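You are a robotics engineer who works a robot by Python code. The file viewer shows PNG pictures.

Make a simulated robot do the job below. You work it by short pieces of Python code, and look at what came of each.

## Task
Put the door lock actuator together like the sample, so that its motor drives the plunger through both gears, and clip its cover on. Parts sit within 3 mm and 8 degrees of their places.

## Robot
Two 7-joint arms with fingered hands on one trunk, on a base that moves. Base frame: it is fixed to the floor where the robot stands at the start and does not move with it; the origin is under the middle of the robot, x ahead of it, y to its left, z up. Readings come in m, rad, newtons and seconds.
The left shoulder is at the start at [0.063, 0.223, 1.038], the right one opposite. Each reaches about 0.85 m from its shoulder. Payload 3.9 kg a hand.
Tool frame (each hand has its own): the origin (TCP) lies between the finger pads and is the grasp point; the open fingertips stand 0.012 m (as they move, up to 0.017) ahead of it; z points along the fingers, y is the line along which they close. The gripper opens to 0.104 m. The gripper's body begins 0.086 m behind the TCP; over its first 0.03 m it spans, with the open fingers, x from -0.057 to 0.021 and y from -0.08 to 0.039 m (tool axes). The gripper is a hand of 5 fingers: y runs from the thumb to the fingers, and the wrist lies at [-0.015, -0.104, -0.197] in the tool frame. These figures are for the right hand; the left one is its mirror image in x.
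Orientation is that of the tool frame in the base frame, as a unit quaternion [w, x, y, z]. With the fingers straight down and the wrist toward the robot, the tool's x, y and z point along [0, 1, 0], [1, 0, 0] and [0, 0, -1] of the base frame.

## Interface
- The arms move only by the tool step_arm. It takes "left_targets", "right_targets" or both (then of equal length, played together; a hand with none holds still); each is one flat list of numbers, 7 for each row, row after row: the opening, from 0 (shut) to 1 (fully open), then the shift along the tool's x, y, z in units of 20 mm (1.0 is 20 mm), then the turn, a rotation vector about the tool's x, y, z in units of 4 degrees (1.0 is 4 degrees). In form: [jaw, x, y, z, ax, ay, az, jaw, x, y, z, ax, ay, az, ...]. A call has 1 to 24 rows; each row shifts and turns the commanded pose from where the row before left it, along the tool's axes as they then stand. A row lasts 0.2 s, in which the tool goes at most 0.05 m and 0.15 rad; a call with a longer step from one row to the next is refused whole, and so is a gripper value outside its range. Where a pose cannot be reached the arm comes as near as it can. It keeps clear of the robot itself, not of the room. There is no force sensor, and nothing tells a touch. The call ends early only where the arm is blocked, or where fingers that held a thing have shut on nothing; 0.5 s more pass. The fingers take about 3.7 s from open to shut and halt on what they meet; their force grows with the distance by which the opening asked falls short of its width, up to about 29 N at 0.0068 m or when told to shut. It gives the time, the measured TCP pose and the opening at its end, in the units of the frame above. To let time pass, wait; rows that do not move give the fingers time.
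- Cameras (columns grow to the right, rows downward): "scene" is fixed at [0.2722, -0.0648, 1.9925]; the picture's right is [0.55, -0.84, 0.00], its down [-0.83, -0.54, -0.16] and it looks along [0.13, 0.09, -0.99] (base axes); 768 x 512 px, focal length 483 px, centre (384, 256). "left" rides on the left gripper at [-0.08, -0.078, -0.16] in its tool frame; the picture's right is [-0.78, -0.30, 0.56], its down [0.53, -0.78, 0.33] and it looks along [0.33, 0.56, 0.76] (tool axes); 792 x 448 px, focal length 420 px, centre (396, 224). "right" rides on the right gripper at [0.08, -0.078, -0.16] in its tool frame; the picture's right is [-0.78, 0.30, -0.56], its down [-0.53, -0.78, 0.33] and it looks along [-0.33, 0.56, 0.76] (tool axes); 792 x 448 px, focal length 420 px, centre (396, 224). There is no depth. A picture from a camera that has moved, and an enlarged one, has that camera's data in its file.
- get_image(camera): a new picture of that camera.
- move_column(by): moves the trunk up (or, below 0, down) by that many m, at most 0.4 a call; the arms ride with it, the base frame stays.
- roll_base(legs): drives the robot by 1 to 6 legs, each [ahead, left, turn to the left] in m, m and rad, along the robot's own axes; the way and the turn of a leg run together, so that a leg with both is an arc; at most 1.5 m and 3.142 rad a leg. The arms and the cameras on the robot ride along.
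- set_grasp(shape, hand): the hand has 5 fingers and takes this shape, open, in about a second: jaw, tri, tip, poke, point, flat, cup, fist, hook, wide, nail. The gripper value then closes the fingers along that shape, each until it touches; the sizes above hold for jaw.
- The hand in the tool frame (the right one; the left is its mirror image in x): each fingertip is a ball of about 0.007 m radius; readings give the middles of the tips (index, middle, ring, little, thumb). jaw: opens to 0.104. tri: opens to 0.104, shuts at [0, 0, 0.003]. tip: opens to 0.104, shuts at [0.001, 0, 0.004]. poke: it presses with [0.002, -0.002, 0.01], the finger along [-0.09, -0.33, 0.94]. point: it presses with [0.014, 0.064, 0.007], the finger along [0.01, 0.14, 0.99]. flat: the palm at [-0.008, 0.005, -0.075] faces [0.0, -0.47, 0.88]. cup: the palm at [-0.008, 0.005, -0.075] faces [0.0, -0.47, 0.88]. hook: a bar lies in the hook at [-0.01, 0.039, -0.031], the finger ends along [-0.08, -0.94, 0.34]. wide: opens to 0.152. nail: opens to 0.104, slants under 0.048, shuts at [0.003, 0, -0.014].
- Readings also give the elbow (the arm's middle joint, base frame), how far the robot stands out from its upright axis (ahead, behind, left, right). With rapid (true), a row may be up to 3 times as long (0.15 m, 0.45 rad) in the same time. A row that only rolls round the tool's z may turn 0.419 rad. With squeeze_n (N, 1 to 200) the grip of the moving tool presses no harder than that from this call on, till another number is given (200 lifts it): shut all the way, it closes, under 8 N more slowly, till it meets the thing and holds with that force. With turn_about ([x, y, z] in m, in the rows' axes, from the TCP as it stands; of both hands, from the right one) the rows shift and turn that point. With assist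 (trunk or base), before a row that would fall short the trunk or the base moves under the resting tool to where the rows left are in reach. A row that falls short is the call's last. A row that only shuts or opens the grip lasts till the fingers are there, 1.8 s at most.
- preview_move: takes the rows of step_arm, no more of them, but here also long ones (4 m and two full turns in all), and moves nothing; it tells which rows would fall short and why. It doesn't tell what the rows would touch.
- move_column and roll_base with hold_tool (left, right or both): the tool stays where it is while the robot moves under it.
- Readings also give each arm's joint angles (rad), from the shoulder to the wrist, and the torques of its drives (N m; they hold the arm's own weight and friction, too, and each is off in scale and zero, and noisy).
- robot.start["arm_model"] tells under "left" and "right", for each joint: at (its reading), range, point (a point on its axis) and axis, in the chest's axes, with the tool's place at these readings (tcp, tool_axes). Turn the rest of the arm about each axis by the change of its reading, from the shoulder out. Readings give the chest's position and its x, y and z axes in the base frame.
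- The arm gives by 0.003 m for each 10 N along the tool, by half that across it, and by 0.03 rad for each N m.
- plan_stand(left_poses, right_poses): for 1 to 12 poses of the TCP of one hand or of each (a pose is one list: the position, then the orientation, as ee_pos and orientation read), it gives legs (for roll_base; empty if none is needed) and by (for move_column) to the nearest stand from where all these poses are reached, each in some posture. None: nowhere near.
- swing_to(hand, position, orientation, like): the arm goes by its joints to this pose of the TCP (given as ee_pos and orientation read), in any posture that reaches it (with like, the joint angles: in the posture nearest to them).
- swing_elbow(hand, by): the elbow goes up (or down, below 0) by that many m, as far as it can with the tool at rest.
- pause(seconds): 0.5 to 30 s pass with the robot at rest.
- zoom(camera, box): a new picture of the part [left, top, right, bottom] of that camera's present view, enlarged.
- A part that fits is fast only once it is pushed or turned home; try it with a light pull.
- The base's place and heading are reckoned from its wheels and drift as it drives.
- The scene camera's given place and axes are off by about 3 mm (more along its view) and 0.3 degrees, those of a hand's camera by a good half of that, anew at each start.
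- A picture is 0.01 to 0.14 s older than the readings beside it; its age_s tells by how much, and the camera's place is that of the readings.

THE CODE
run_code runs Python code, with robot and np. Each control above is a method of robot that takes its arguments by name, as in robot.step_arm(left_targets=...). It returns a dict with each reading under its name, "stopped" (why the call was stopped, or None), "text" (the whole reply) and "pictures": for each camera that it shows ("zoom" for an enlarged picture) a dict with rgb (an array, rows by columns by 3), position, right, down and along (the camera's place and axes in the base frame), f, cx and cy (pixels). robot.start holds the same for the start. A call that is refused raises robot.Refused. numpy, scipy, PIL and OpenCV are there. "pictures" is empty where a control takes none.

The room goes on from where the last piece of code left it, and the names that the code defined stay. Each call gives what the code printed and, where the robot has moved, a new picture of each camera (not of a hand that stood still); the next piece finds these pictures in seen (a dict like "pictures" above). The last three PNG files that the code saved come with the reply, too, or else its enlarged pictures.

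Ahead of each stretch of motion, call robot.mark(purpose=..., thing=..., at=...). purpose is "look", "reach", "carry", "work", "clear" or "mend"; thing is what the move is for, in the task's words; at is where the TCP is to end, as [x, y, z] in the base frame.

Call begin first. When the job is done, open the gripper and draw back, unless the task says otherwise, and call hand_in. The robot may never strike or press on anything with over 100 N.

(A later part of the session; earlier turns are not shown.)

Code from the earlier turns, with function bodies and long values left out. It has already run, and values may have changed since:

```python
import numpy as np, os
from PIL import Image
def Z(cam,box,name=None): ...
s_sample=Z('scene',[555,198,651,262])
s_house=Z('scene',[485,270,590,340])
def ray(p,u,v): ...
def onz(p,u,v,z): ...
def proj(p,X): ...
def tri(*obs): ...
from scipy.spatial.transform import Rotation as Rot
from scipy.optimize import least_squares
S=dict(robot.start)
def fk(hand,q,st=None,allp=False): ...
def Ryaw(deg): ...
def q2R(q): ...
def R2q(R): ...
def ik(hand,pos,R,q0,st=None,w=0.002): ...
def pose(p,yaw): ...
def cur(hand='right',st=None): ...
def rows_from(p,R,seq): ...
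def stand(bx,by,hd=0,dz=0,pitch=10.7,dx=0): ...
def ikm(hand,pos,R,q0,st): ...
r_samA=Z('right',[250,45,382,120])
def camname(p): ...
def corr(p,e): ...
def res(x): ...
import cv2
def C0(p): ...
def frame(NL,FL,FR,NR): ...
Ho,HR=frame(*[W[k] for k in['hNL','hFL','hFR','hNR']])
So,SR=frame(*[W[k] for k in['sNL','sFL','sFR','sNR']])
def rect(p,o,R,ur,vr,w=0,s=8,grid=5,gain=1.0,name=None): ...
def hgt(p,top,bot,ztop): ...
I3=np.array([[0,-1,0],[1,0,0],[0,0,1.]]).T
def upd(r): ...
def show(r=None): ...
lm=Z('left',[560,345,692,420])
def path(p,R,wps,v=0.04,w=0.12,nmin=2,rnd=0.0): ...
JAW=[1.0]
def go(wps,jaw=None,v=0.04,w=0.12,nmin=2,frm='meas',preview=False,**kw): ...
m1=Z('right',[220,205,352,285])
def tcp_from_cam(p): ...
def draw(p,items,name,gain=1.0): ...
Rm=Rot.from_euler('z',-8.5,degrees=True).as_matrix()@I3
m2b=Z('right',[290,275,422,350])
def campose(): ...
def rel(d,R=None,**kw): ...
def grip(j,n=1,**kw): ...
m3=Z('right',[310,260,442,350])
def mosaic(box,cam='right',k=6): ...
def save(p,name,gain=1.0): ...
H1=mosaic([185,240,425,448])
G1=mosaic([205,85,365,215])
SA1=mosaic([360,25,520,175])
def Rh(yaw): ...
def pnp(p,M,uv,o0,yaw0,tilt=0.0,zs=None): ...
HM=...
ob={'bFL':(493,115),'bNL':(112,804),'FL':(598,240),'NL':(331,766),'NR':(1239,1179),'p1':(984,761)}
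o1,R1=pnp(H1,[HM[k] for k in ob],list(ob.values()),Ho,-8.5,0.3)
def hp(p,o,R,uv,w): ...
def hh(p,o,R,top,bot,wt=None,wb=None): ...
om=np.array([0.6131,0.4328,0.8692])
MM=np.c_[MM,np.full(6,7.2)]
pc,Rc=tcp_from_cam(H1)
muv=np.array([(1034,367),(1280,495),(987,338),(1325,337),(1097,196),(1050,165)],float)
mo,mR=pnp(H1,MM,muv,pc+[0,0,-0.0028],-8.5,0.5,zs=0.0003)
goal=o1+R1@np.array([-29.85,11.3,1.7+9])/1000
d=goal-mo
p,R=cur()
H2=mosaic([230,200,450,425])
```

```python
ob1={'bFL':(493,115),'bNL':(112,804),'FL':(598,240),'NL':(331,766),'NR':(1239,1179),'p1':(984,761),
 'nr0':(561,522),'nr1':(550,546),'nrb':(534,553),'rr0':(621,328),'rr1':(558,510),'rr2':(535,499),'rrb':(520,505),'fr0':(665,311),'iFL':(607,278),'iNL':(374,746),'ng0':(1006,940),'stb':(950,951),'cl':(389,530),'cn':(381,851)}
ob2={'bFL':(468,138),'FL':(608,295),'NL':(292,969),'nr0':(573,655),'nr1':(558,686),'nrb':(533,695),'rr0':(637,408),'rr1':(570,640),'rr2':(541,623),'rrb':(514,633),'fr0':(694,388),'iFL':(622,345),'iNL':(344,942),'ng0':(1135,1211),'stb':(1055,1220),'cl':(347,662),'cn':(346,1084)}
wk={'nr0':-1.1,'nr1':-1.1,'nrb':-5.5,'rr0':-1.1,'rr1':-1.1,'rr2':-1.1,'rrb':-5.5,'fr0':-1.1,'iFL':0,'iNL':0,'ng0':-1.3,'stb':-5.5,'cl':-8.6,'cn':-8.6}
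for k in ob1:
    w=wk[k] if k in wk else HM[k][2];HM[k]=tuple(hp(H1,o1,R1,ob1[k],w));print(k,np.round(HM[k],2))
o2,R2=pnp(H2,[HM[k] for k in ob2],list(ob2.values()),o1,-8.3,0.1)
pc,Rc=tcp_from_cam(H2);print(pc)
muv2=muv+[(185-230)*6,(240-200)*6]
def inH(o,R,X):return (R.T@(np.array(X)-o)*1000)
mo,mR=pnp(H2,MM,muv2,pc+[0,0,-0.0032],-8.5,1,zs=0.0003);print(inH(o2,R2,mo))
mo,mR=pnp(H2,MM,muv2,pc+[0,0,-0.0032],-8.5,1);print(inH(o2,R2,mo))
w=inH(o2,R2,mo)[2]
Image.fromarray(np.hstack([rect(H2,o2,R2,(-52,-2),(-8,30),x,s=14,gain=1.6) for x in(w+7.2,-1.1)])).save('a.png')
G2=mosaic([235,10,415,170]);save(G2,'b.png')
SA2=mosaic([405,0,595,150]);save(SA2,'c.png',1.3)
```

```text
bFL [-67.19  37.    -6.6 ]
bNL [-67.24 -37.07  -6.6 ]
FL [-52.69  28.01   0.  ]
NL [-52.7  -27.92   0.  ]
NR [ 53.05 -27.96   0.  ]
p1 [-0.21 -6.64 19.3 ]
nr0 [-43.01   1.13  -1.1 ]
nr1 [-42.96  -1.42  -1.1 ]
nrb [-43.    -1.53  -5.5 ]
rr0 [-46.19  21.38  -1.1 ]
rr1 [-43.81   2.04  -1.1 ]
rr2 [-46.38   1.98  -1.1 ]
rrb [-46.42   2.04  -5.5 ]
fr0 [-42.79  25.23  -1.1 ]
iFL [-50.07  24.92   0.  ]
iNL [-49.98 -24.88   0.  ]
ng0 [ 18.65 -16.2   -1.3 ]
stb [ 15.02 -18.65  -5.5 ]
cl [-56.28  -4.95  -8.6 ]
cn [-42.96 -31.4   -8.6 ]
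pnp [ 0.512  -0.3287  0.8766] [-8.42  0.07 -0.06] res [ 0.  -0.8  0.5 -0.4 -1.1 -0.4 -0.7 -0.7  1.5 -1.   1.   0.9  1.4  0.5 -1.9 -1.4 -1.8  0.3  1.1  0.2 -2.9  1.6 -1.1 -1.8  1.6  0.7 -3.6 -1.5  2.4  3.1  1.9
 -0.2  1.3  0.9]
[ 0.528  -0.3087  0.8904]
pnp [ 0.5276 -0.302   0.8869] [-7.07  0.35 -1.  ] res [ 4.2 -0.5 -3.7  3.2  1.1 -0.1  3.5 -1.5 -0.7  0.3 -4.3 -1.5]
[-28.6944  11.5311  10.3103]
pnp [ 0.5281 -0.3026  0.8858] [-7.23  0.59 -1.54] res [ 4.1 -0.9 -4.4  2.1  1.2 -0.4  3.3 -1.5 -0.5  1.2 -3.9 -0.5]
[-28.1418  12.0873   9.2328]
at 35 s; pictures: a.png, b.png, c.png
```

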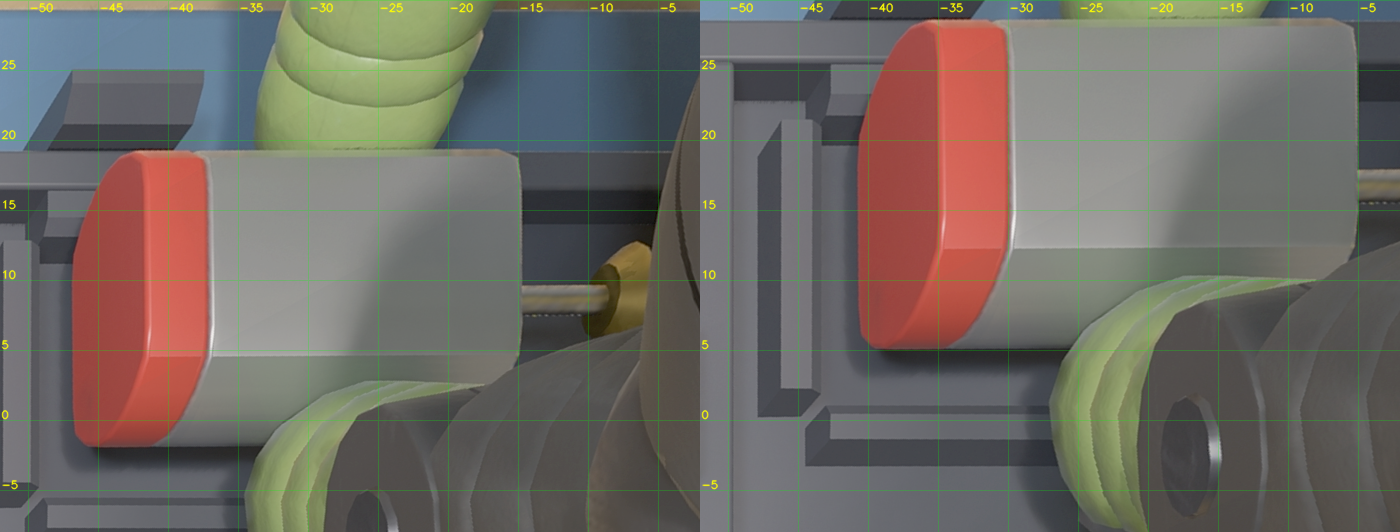

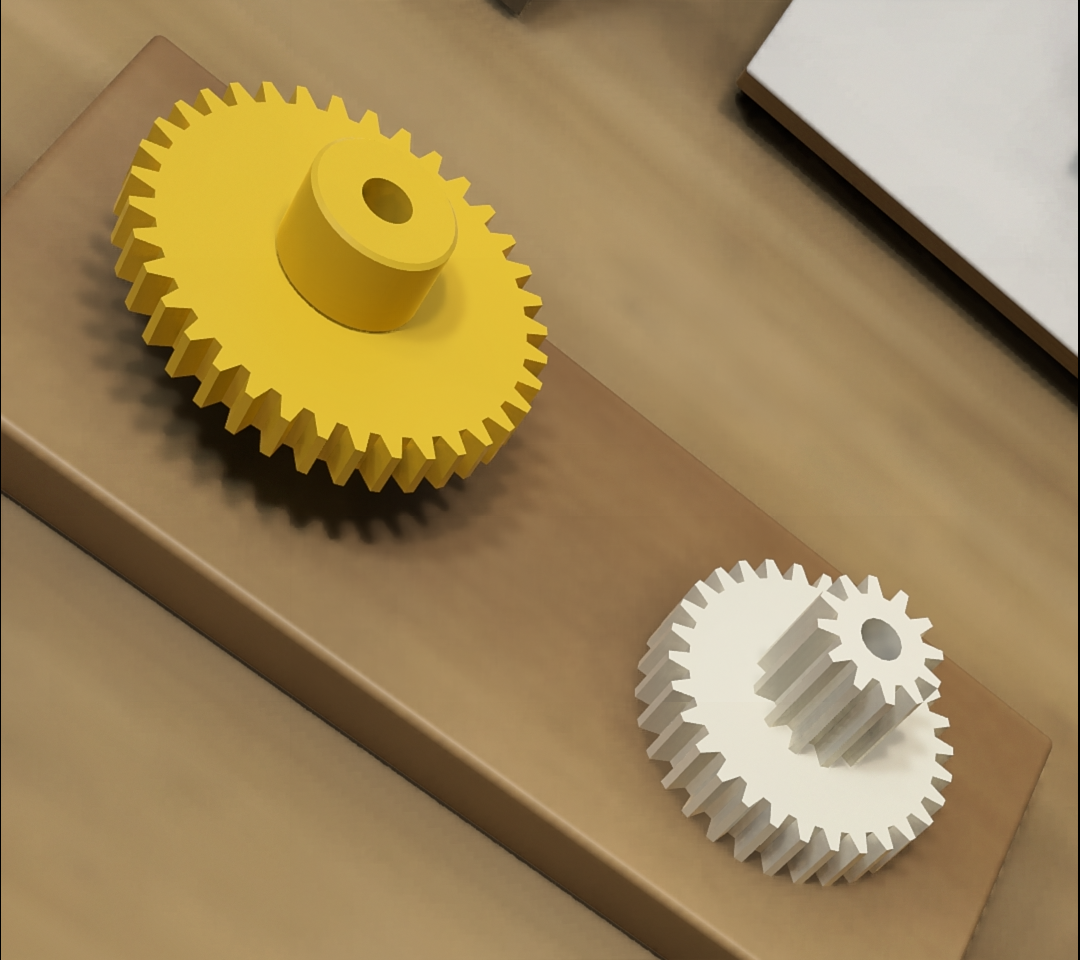

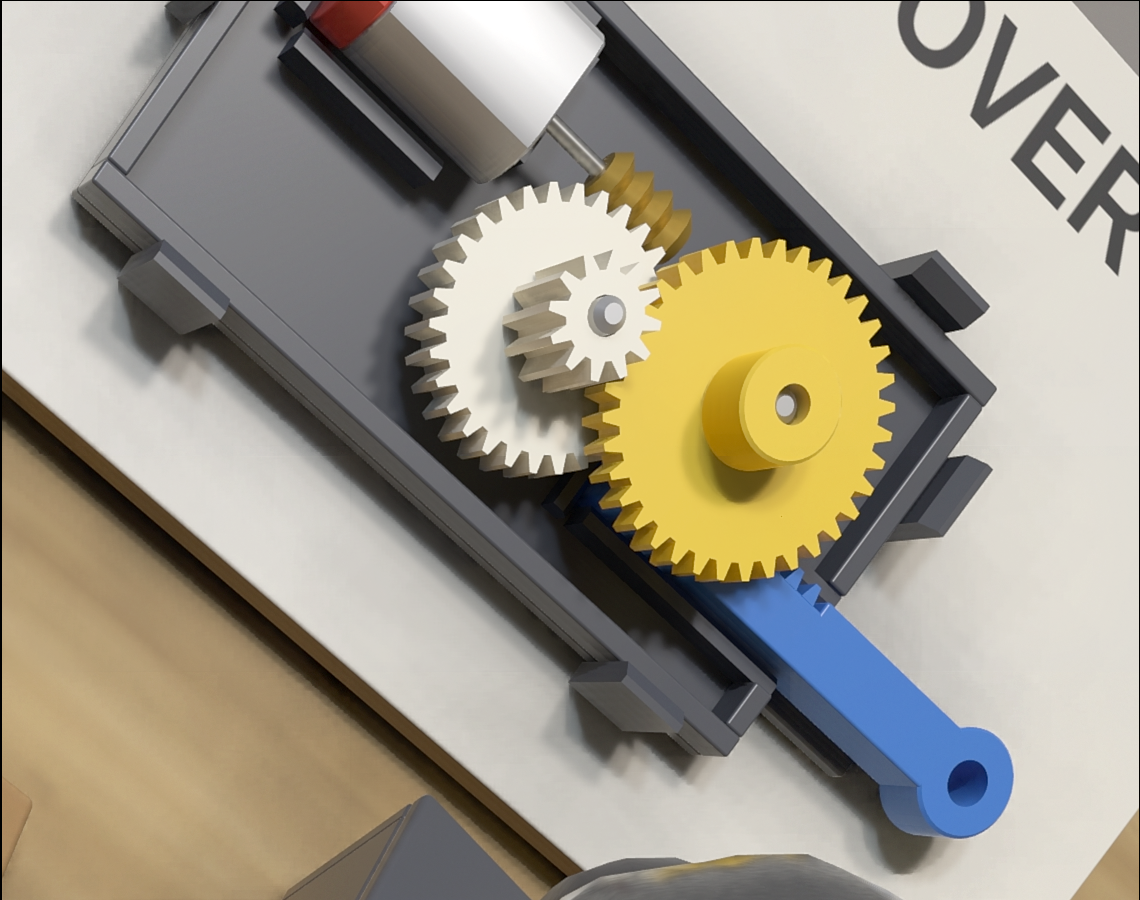

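```python
def pnp6(p,M,uv,o0,R0_):
    M=np.array(M,float)/1000;uv=np.array(uv,float)
    f=lambda x:(proj(p,x[:3]+M@(R0_@Rot.from_rotvec(x[3:]).as_matrix()).T)-uv).ravel()
    s=least_squares(f,np.r_[o0,0,0,0],x_scale=1e-3);print(s.x,s.fun.round(1));return s.x[:3],R0_@Rot.from_rotvec(s.x[3:]).as_matrix()
HM['FR']=(53.05,28,0);HM['iFR']=(50.4,24.9,0)
oa={'FL':(285,47),'NL':(47,393),'FR':(832,532),'NR':(612,841),'nr0':(227,263),'rr0':(291,122),'rr2':(205,241),'iFL':(288,81),'iNL':(79,387)}
obb={'NL':(93,181),'FR':(997,389),'NR':(728,757),'iNL':(127,172),'nr0':(308,30)}
sa=pnp6(SA1,[HM[k] for k in oa],list(oa.values()),So,SR);sb=pnp6(SA2,[HM[k] for k in obb],list(obb.values()),So,SR)
sc_=pnp6(r_samA,[HM[k] for k in('FL','NL','FR','NR')],[(305,8),(144,192),(653,341),(379+120,337+180)],So,sa[1])
sd=pnp6(s_sample,[HM[k] for k in('FL','NL','FR','NR','p1')],[(281,77),(137,216),(575,322),(425,455),(332,303)],So,sa[1])
def local(p,o,R):
    q=dict(p);q['position']=R.T@(np.array(p['position'])-o)
    for k in('right','down','along'):q[k]=R.T@np.array(p[k])
    return q
La,Lb,Lc,Ld=local(SA1,*sa),local(SA2,*sb),local(r_samA,*sc_),local(s_sample,*sd)
for n,o in {'pin1':[(La,476,502),(Lb,614.5,313.5),(Lc,383,279.5)],'wbore':[(La,471.5,503),(Lb,607,315.5),(Lc,383,280)],'pin2':[(La,627,571),(Lb,786,405.5),(Lc,480,333)],'ybore':[(La,631,570.5),(Lb,793,403.5),(Lc,480,332.5),(Ld,412.5,346)],'eye':[(Lb,967.5,783),(Lc,635,544.5),(Ld,548,482.5)],'mNF':[(La,412,342),(Lb,530,150),(Lc,363,197)],'mFF':[(La,471,265),(Lb,603,42)]}.items():
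    X,e=tri(*o);print(n,(X*1000).round(2),e)
Image.fromarray(np.hstack([rect(SA1,*sa,(-52,-2),(-8,30),8.7,s=14,gain=1.2),rect(r_samA,*sc_,(-52,-2),(-8,30),8.7,s=14,gain=1.2)])).save('a.png')
Image.fromarray(np.hstack([rect(lm,np.array([0.5825,0.3863,0.8692]),Rm,(-35,15),(-18,18),7.2,s=14),rect(m1,om,Rm,(-35,15),(-18,18),7.2,s=14)])).save('b.png')
```

```text
[ 0.733  -0.3486  0.9072  0.0151  0.0141  0.0053] [ 0.4  0.8  0.9  0.2 -0.4 -0.2  0.4  0.1 -2.6 -0.9  0.8  0.8  3.7 -0.2 -0.9 -0.8 -2.3  0.3]
[ 0.733  -0.3499  0.9045  0.0228 -0.0016 -0.0021] [ 1.  -1.   0.6  0.9 -0.3 -0.5  1.   2.2 -2.2 -1.6]
[ 0.7349 -0.3483  0.9062 -0.0437  0.0459  0.0049] [ 0.8 -0.  -0.8  0.4 -0.2 -0.1  0.2 -0.3]
[ 0.7337 -0.3534  0.905  -0.0184 -0.004  -0.0069] [-0.2  0.3  0.7  0.1  1.1 -0.7 -1.1  0.3 -0.4 -0.1]
pin1 [-0.82 -8.04 23.01] [0.38, 0.31, 0.15]
wbore [-0.8  -7.99 21.21] [0.26, 0.28, 0.1]
pin2 [22.33 -1.93 22.68] [0.26, 0.21, 0.1]
ybore [22.83 -1.27 22.28] [0.09, 0.29, 0.88, 0.63]
eye [ 81.24 -10.86   2.49] [0.13, 0.2, 0.16]
mNF [-16.52   5.26   8.57] [1.75, 1.0, 0.93]
mFF [-15.4   21.31   3.99] [0.31, 0.31]
at 35 s; pictures: a.png, b.png
```

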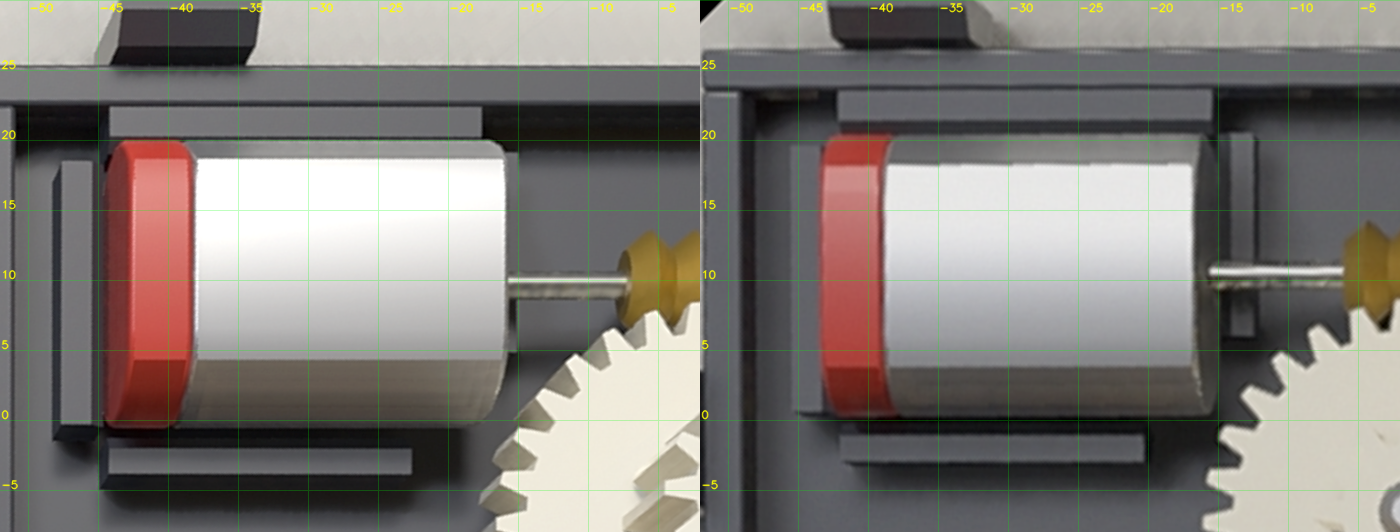

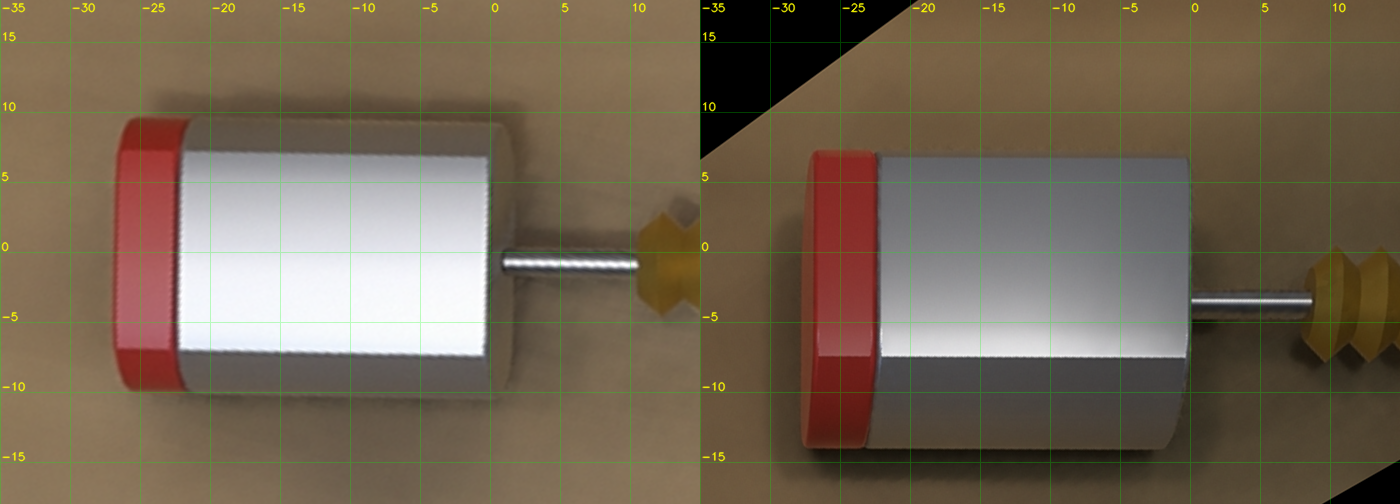

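```python
sH=Z('scene',[485,265,613,350])
oS={'bFL':(299,48),'bNL':(151.5,221.5),'bFR':(628.5,328.5),'FL':(321,98),'NL':(211,230),'FR':(583,321),'p1':(402,287),'NR':(475.5,451)}
HM['bFR']=(66.6,37.1,-6.6)
oS_,RS_=pnp(C0(s_house),[HM[k] for k in oS],list(oS.values()),Ho,-8.4,0.1)
Image.fromarray(np.vstack([np.hstack([rect(H2,o2,R2,(-56,-6),(-2,30),x,s=13,gain=1.6),rect(C0(sH),oS_,RS_,(-56,-6),(-2,30),x,s=13,gain=1.6)]) for x in(16.5,-1.1)])).save('a.png')
```

```text
pnp [ 0.5165 -0.3296  0.8732] [-8.24 -0.   -0.02] res [-0.5  0.9  0.5  0.5 -0.6 -1.4  1.2 -0.4  0.1 -0.5  1.1 -1.6  0.4 -0.6 -2.1  3. ]
at 35 s; pictures: a.png
```

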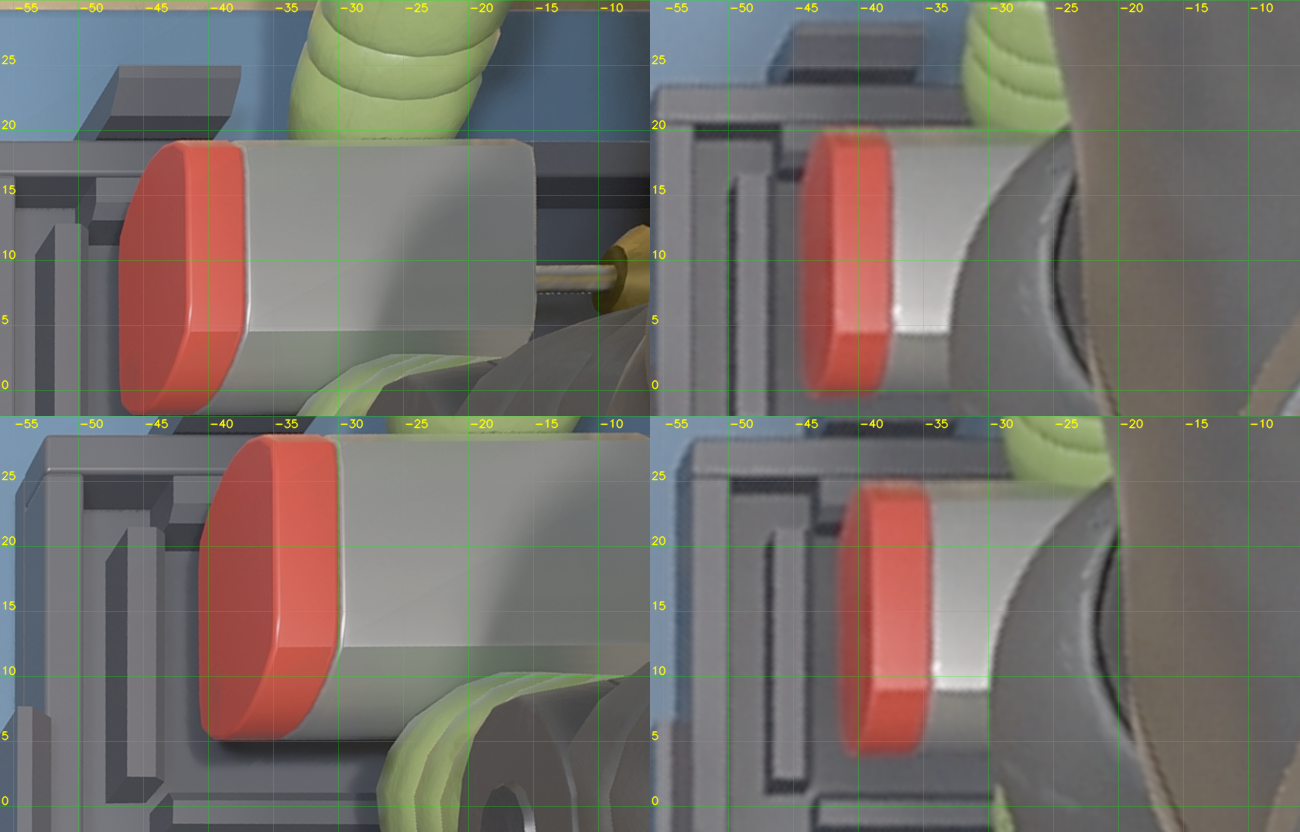

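```python
def track(ref,oref,Rref,new,keys,o=None,R=None,half=2.6,srch=3.5,s=14,thr=0.8,quiet=True,tilt=0.1):
    o=oref if o is None else o;R=Rref if R is None else R
    for it in range(2):
        M=[];uv=[];ks=[]
        for k in keys:
            u,v,w=HM[k]
            a=rect(ref,oref,Rref,(u-half,u+half),(v-half,v+half),w,s=s,grid=0).astype(np.float32).mean(2)
            b=rect(new,o,R,(u-half-srch,u+half+srch),(v-half-srch,v+half+srch),w,s=s,grid=0).astype(np.float32).mean(2)
            if a.min()<1:continue
            c=cv2.matchTemplate(b,a,cv2.TM_CCOEFF_NORMED);_,mx,_,(x,y)=cv2.minMaxLoc(c)
            if mx<thr or x in(0,c.shape[1]-1) or y in(0,c.shape[0]-1):continue
            sp=lambda l,m,r:0.5*(l-r)/(l-2*m+r)
            du=(x+sp(*c[y,x-1:x+2]))/s-srch;dv=srch-(y+sp(*c[y-1:y+2,x]))/s
            M.append(HM[k]);uv.append(proj(new,o+R@np.array([u+du,v+dv,w])/1000));ks.append(k)
        M=np.array(M)/1000;uv=np.array(uv);yaw0=np.degrees(np.arctan2(R[1,1],R[0,1]))
        RR_=lambda x:Rh(x[3])@Rot.from_rotvec(np.radians([x[4],x[5],0])).as_matrix()
        so=least_squares(lambda x:np.r_[(proj(new,x[:3]+M@RR_(x).T)-uv).ravel(),x[4:]/tilt],np.r_[o,yaw0,0,0],x_scale=[1e-3]*3+[1]*3,loss='soft_l1')
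        o,R=so.x[:3],RR_(so.x);srch=1.0
    print('track',so.x[:3].round(5),so.x[3:].round(2),len(ks),'rms',np.sqrt((so.fun**2).mean()).round(2))
    if not quiet:print(ks,so.fun.round(1))
    return o,R
K2=['bFL','FL','NL','nr0','nrb','rr0','rr2','iFL','iNL','cl','cn','stb','ng0']
def cam2(p,X):return np.linalg.solve(np.array([p['right'],p['down'],p['along']]).T,np.array(X)-p['position'])
def fromcam(p,c):return np.array([p['right'],p['down'],p['along']]).T@c+p['position']
mc=cam2(H2,o2+R2@np.array([-29.75+1.6,12.1,8.5])/1000)
def hrel(d,dyaw=0,R=None,**kw):
    p,Rn=cur();return rel((R2 if R is None else R)@np.array(d)/1000,Rot.from_euler('z',dyaw,degrees=True).as_matrix()@Rn,**kw)
hrel([-1.6,-0.7,-1.8],-0.4,nmin=1)
H3=mosaic([230,200,450,425]);o3,R3=track(H2,o2,R2,H3,K2)
print(inH(o3,R3,fromcam(H3,mc)),tcp_from_cam(H3)[0])
sH=Z('scene',[485,265,613,350])
Image.fromarray(np.hstack([rect(H3,o3,R3,(-56,-6),(-2,30),-1.1,s=13,gain=1.6),rect(C0(sH),oS_,RS_,(-56,-6),(-2,30),-1.1,s=13,gain=1.6)])).save('a.png')
```

```text
rows 1 err mm [-0.2  0.1  1.4] deg [ 0.25  0.06 -0.01]
t 35.3 stopped None tcp [ 0.5273 -0.3075  0.8897] ypr [-8.92  0.1   0.24] w 0.0146
  tips [[0.0011, 0.0147, 0.004], [-0.008, -0.0017, -0.0582], [-0.0257, -0.0051, -0.0663], [-0.0369, -0.0059, -0.0701], [0.0008, -0.0152, 0.0029]]
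  q [1.405, 1.442, -1.888, 2.119, 0.606, -0.852, 1.267] elbow [0.2027, -0.4769, 1.2134] tau [7.31, 1.38, 5.87, 1.04, -0.64, 0.23, -0.04]
track [ 0.5127 -0.3284  0.8776] [-8.43 -0.03 -0.05] 13 rms 0.51
[-30.1956  12.3053   6.8647] [ 0.5292 -0.3065  0.8898]
at 35 s; pictures: scene, a.png
```

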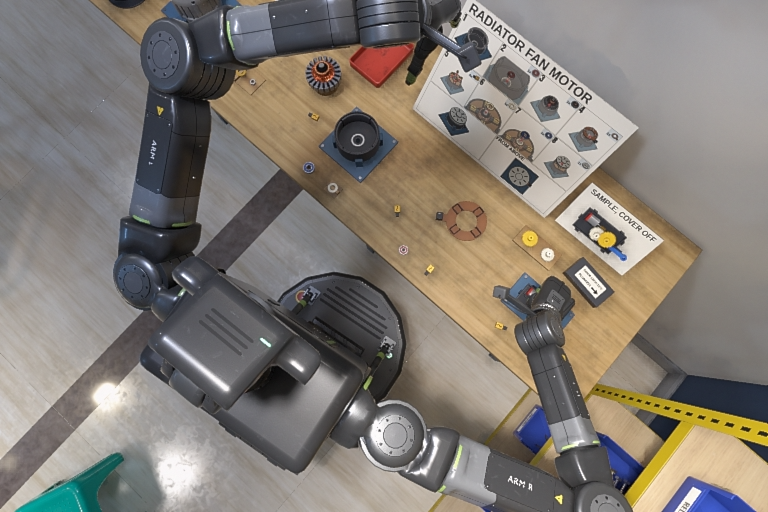

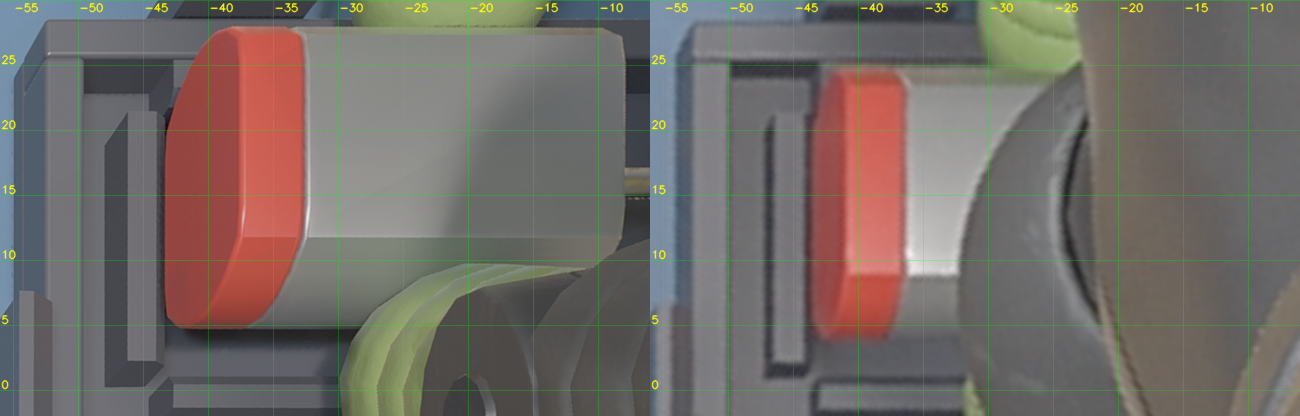

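```python
def hrows(ds,jaw=None,R=None,**kw):
    """rows of (du,dv,dw[,dyaw]) in housing axes, mm and degrees"""
    p,Rn=cur();seq=[];q=p.copy();Q=Rn.copy();j=JAW[0] if jaw is None else jaw
    js=list(j) if hasattr(j,'__len__') else [j]*len(ds)
    for d,jj in zip(ds,js):
        q=q+Rh(-8.4)@np.array(d[:3],float)/1000
        if len(d)>3:Q=Rot.from_euler('z',d[3],degrees=True).as_matrix()@Q
        seq.append((jj,q,Q))
    r=upd(robot.step_arm(right_targets=rows_from(p,Rn,seq),**kw));JAW[0]=js[-1]
    if r['stopped']:print(r['text'])
    show();return r
def mcheck():
    global H3,o3,R3
    H3=mosaic([230,200,450,425]);o3,R3=track(H2,o2,R2,H3,K2)
    print(inH(o3,R3,fromcam(H3,mc)),tcp_from_cam(H3)[0])
    sH=Z('scene',[485,265,613,350])
    Image.fromarray(np.vstack([np.hstack([rect(H3,o3,R3,(-56,-6),(-2,30),x,s=13,gain=1.6),rect(C0(sH),oS_,RS_,(-56,-6),(-2,30),x,s=13,gain=1.6)]) for x in(-1.1,8.7)])).save('a.png')
hrows([(0.55,-0.8,-0.4),(0,0,-1.8)]);mcheck()
```

```text
t 36.0 stopped None tcp [ 0.5265 -0.3079  0.889 ] ypr [-8.92 -0.24  0.1 ] w 0.0147
  tips [[0.0011, 0.0147, 0.004], [-0.008, -0.0017, -0.0582], [-0.0257, -0.0051, -0.0663], [-0.0369, -0.0059, -0.0701], [0.0008, -0.0152, 0.0029]]
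  q [1.401, 1.447, -1.888, 2.124, 0.593, -0.846, 1.272] elbow [0.2027, -0.4727, 1.2136] tau [4.89, 2.34, 3.67, 1.72, -0.04, 0.0, -0.1]
track [ 0.5123 -0.3293  0.878 ] [-8.51  0.02  0.01] 13 rms 1.1
[-30.2689  11.5795   6.6456] [ 0.5281 -0.3072  0.89  ]
at 36 s; pictures: scene, a.png
```

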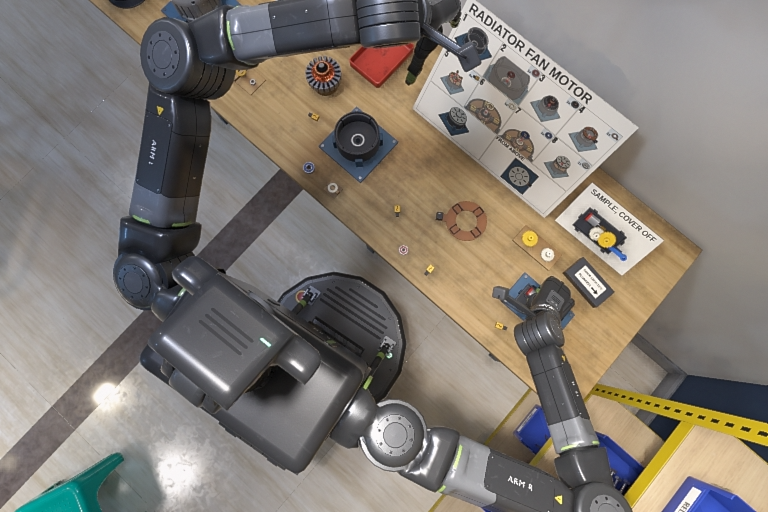

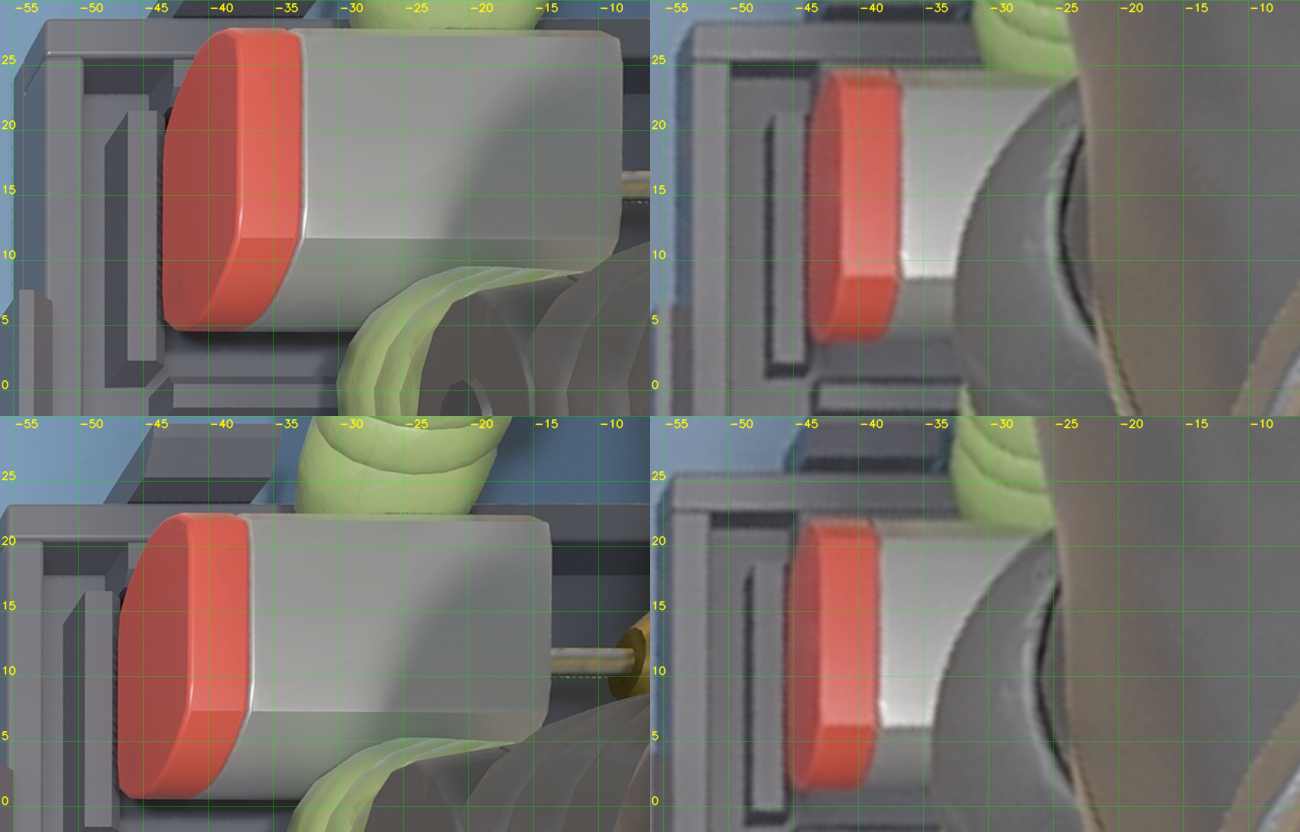

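```python
hrows([(-0.4,-0.45,2.1)]);mcheck()
```

```text
t 36.3 stopped None tcp [ 0.526  -0.3078  0.8891] ypr [-8.92 -0.07  0.09] w 0.0147
  tips [[0.0006, 0.0159, 0.0044], [-0.008, -0.0017, -0.0582], [-0.0257, -0.0051, -0.0663], [-0.0369, -0.0059, -0.0701], [0.0008, -0.0156, 0.0036]]
  q [1.401, 1.447, -1.887, 2.126, 0.595, -0.85, 1.272] elbow [0.2027, -0.4727, 1.2136] tau [6.69, 2.51, 4.74, 1.87, -0.07, -0.05, -0.15]
track [ 0.5122 -0.3292  0.878 ] [-8.51  0.01  0.  ] 13 rms 1.58
[-30.3254  11.2226   6.7895] [ 0.5277 -0.307   0.8902]
at 36 s; pictures: scene, a.png
```

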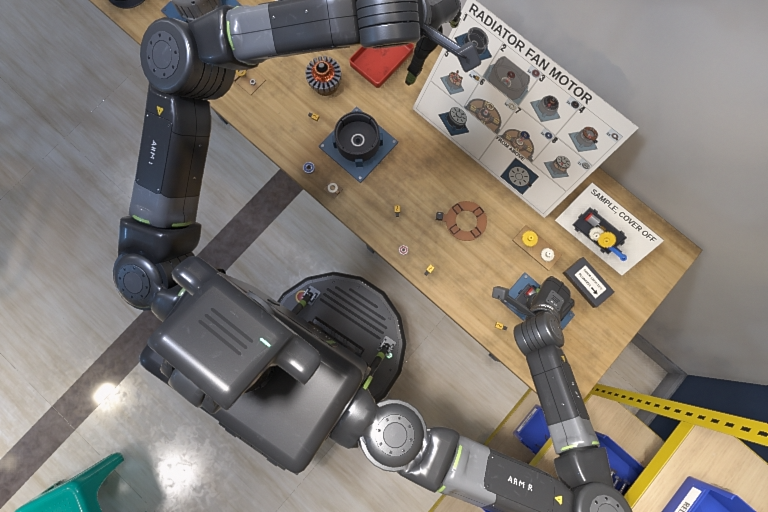

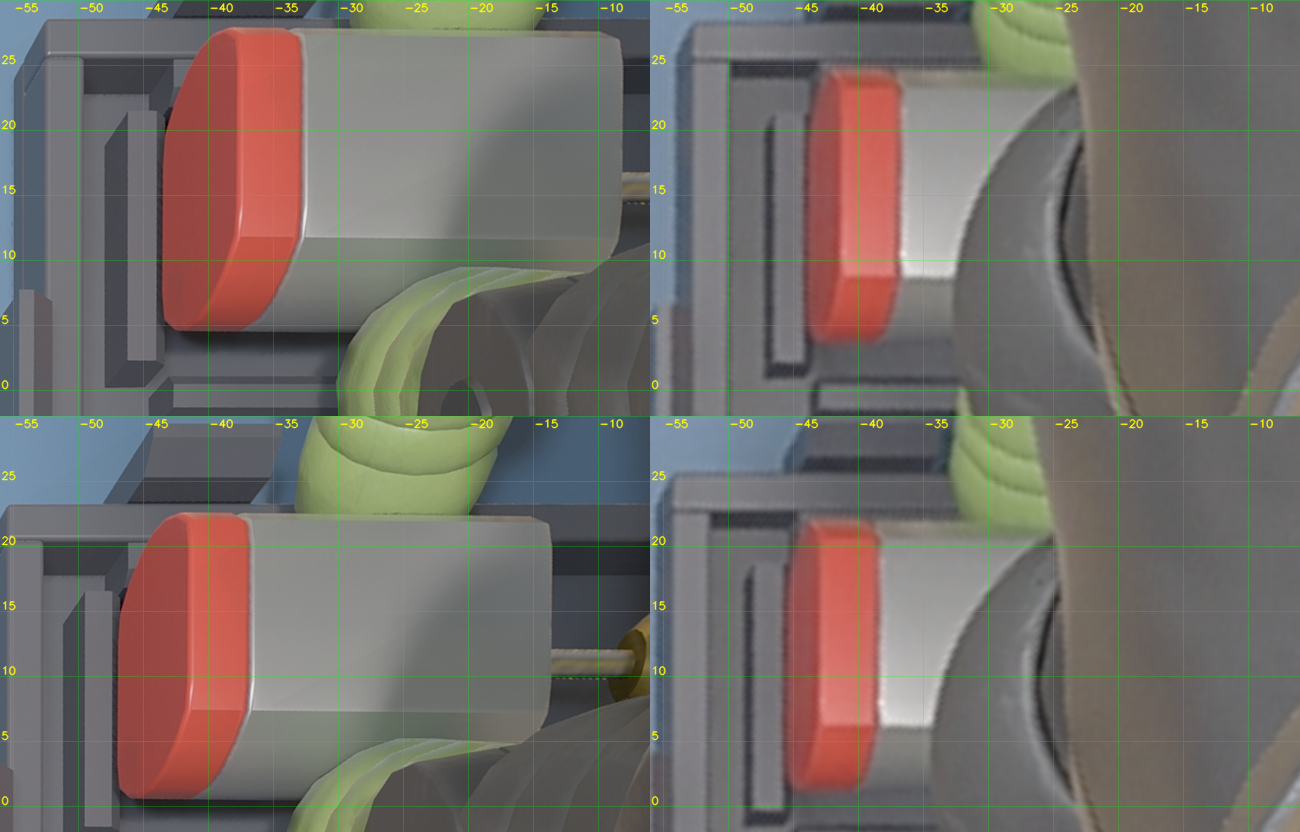

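```python
hrows([(0.2,0,1.2)]);mcheck()
```

```text
t 36.8 stopped None tcp [ 0.5262 -0.3067  0.8895] ypr [-8.92  0.09  0.07] w 0.0146
  tips [[0.0008, 0.0144, 0.0042], [-0.008, -0.0017, -0.0582], [-0.0257, -0.0051, -0.0663], [-0.0369, -0.0059, -0.0701], [0.0008, -0.0156, 0.0036]]
  q [1.403, 1.447, -1.887, 2.128, 0.602, -0.855, 1.269] elbow [0.2027, -0.4727, 1.2136] tau [7.8, 2.02, 6.03, 1.27, -0.58, 0.2, -0.09]
track [ 0.5116 -0.3293  0.878 ] [-8.5   0.02 -0.02] 10 rms 0.42
[-30.9447   9.9982   7.083 ] [ 0.5259 -0.3064  0.8904]
at 37 s; pictures: scene, a.png
```

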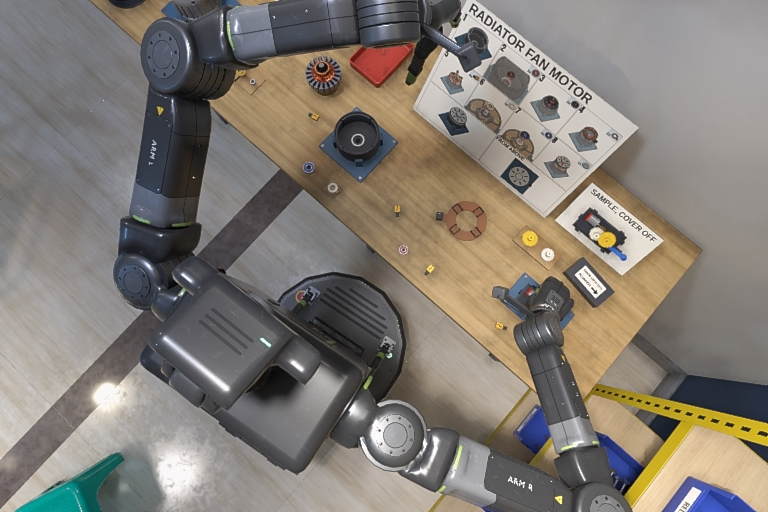

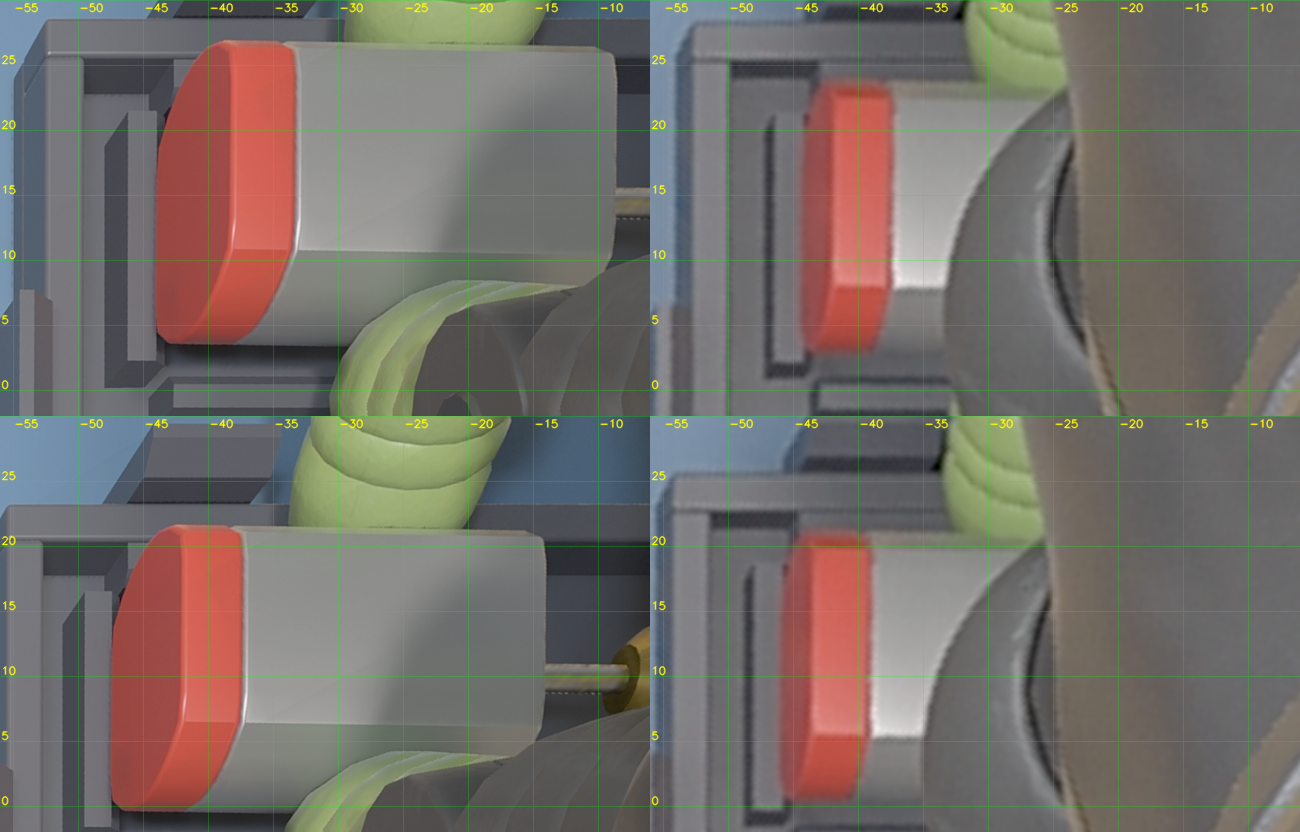

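```python
hrows([(0.65,0.2,0.0,0.8)]);mcheck()
```

```text
t 37.5 stopped None tcp [ 0.5256 -0.3075  0.8899] ypr [-8.28  0.16 -0.01] w 0.0146
  tips [[0.0008, 0.0144, 0.0042], [-0.008, -0.0017, -0.0582], [-0.0257, -0.0051, -0.0663], [-0.0369, -0.0059, -0.0701], [0.0008, -0.0156, 0.0036]]
  q [1.405, 1.45, -1.885, 2.126, 0.611, -0.845, 1.248] elbow [0.202, -0.4772, 1.2087] tau [8.3, 2.26, 6.11, 1.19, -0.51, 0.37, -0.09]
track [ 0.5122 -0.3292  0.8775] [-8.42  0.03 -0.03] 11 rms 0.38
[-30.1716   9.8712   7.9404] [ 0.5264 -0.307   0.8908]
at 38 s; pictures: scene, a.png
```

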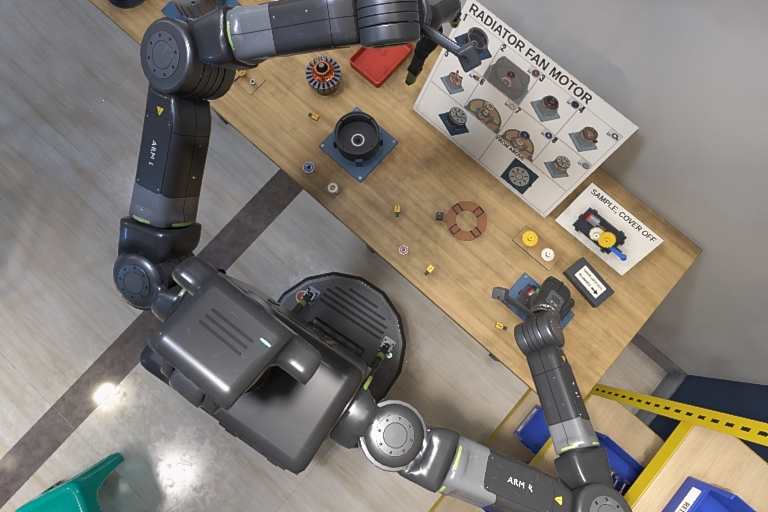

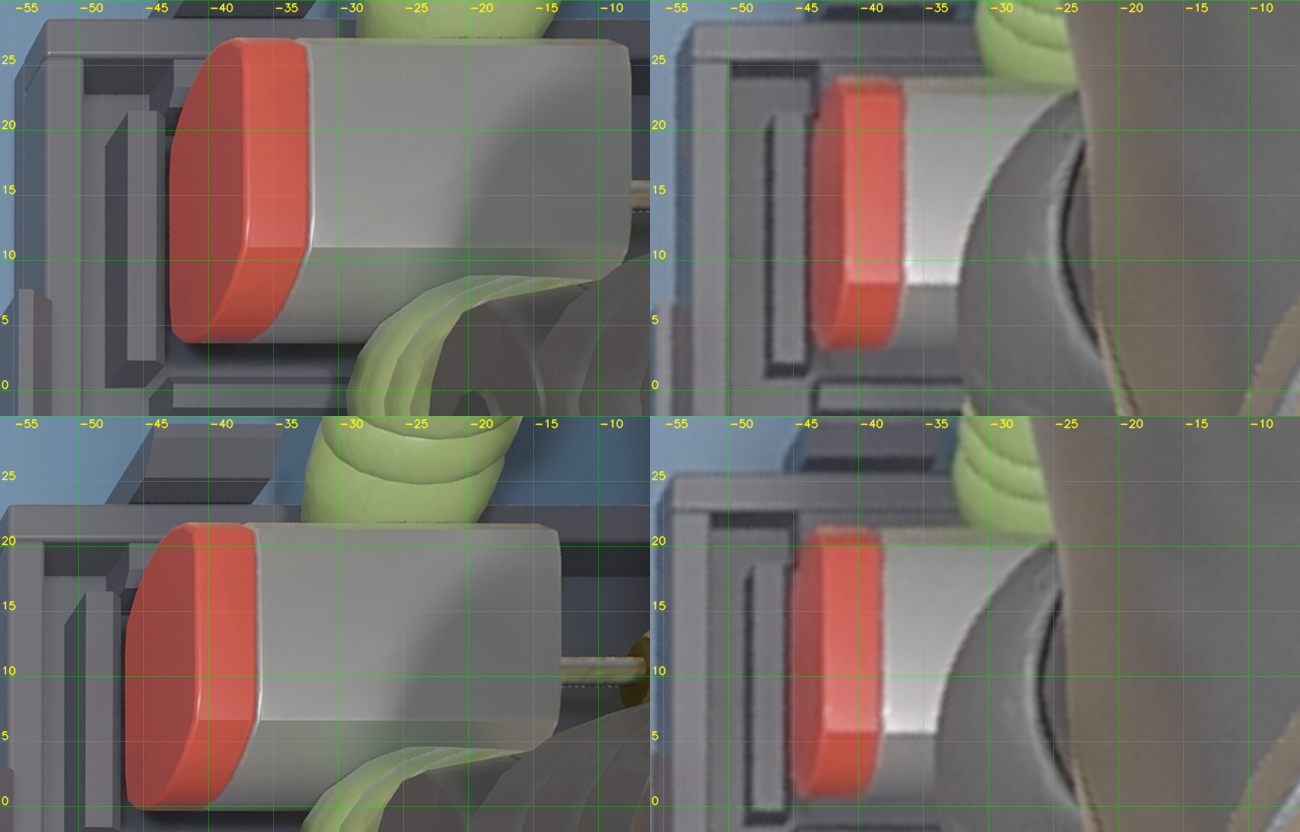

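```python
hrows([(0,0.15,-1.5),(0,0,-1.5),(0,0,-1.2)]);mcheck()
```

```text
t 38.3 stopped None tcp [ 0.5277 -0.3069  0.8895] ypr [-8.28 -0.16  0.01] w 0.0146
  tips [[0.0008, 0.0144, 0.0042], [-0.008, -0.0017, -0.0582], [-0.0257, -0.0051, -0.0663], [-0.0369, -0.0059, -0.0701], [0.0003, -0.0158, 0.0026]]
  q [1.4, 1.447, -1.885, 2.121, 0.6, -0.84, 1.255] elbow [0.2038, -0.4762, 1.2129] tau [5.58, 2.02, 4.49, 1.54, -0.25, 0.26, -0.05]
track [ 0.5117 -0.3283  0.8779] [-8.46  0.03 -0.09] 13 rms 0.5
[-30.0833  11.4829   6.7403] [ 0.5274 -0.3064  0.89  ]
at 38 s; pictures: scene, a.png
```

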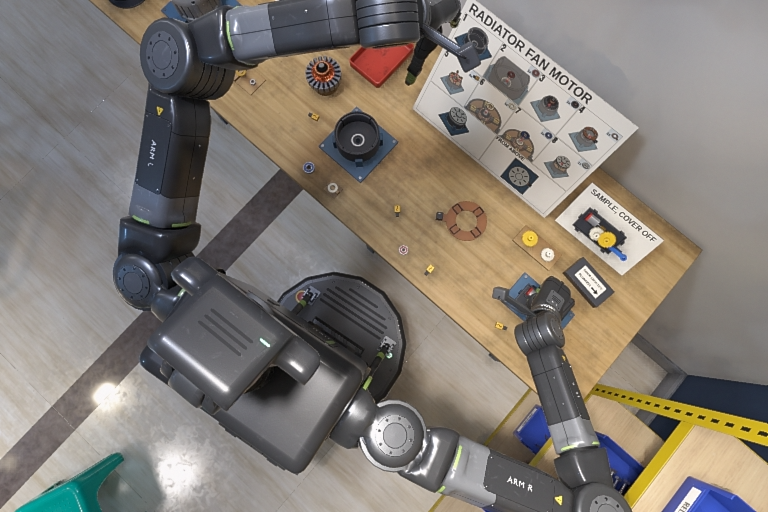

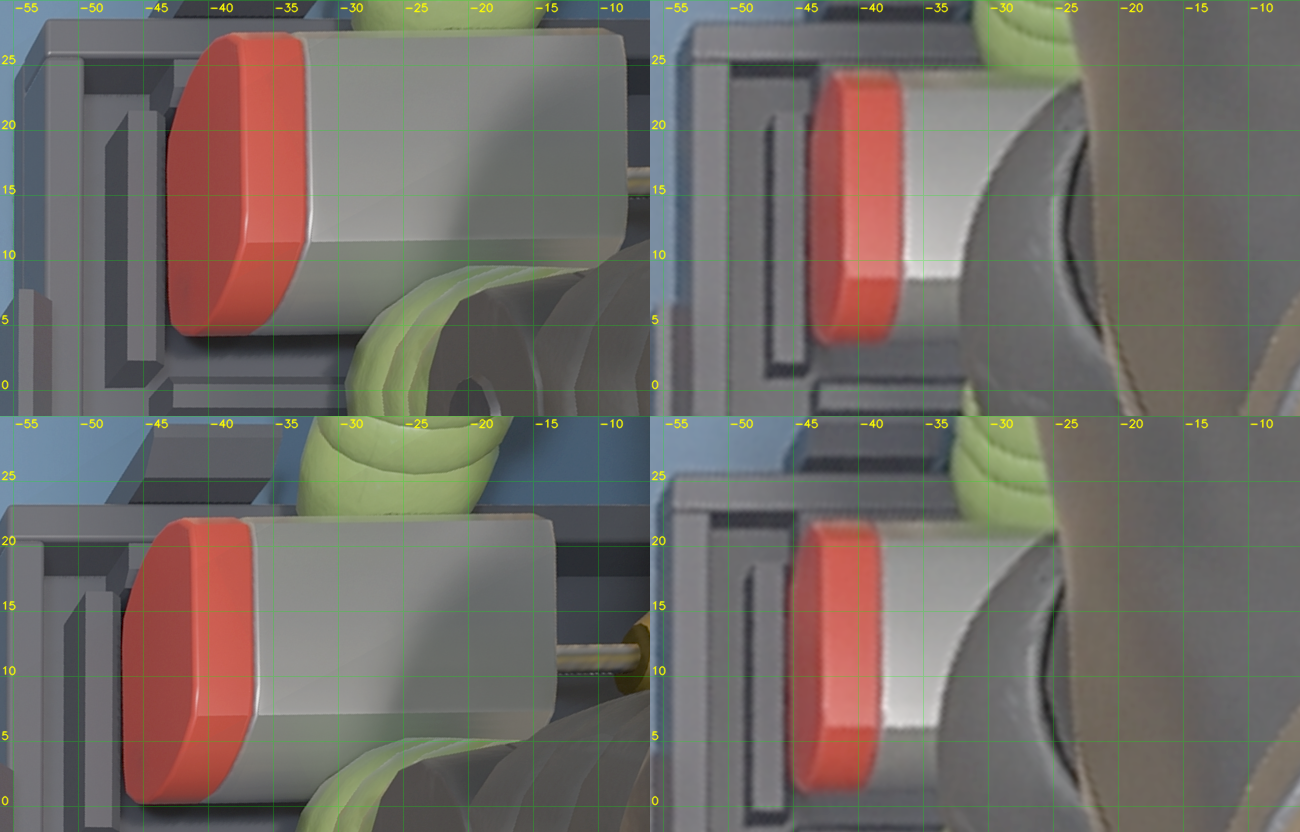

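```python
hrows([(0,0,3.0),(-0.25,-1.1,3.2,-0.4),(0,0,-1.5),(0,0,-1.3)]);mcheck()
```

```text
t 39.5 stopped None tcp [ 0.5254 -0.307   0.8894] ypr [-8.76 -0.15  0.17] w 0.0146
  tips [[0.0008, 0.0144, 0.0042], [-0.008, -0.0017, -0.0582], [-0.0257, -0.0051, -0.0663], [-0.0369, -0.0059, -0.0701], [0.0003, -0.0158, 0.0026]]
  q [1.396, 1.45, -1.881, 2.126, 0.599, -0.848, 1.265] elbow [0.2031, -0.4761, 1.2104] tau [7.28, 1.63, 5.65, 1.02, -0.63, 0.3, -0.04]
track [ 0.5115 -0.3292  0.8774] [-8.47 -0.02 -0.03] 11 rms 0.41
[-29.8873  10.2989   6.7566] [ 0.526  -0.3073  0.8895]
at 40 s; pictures: scene, a.png
```

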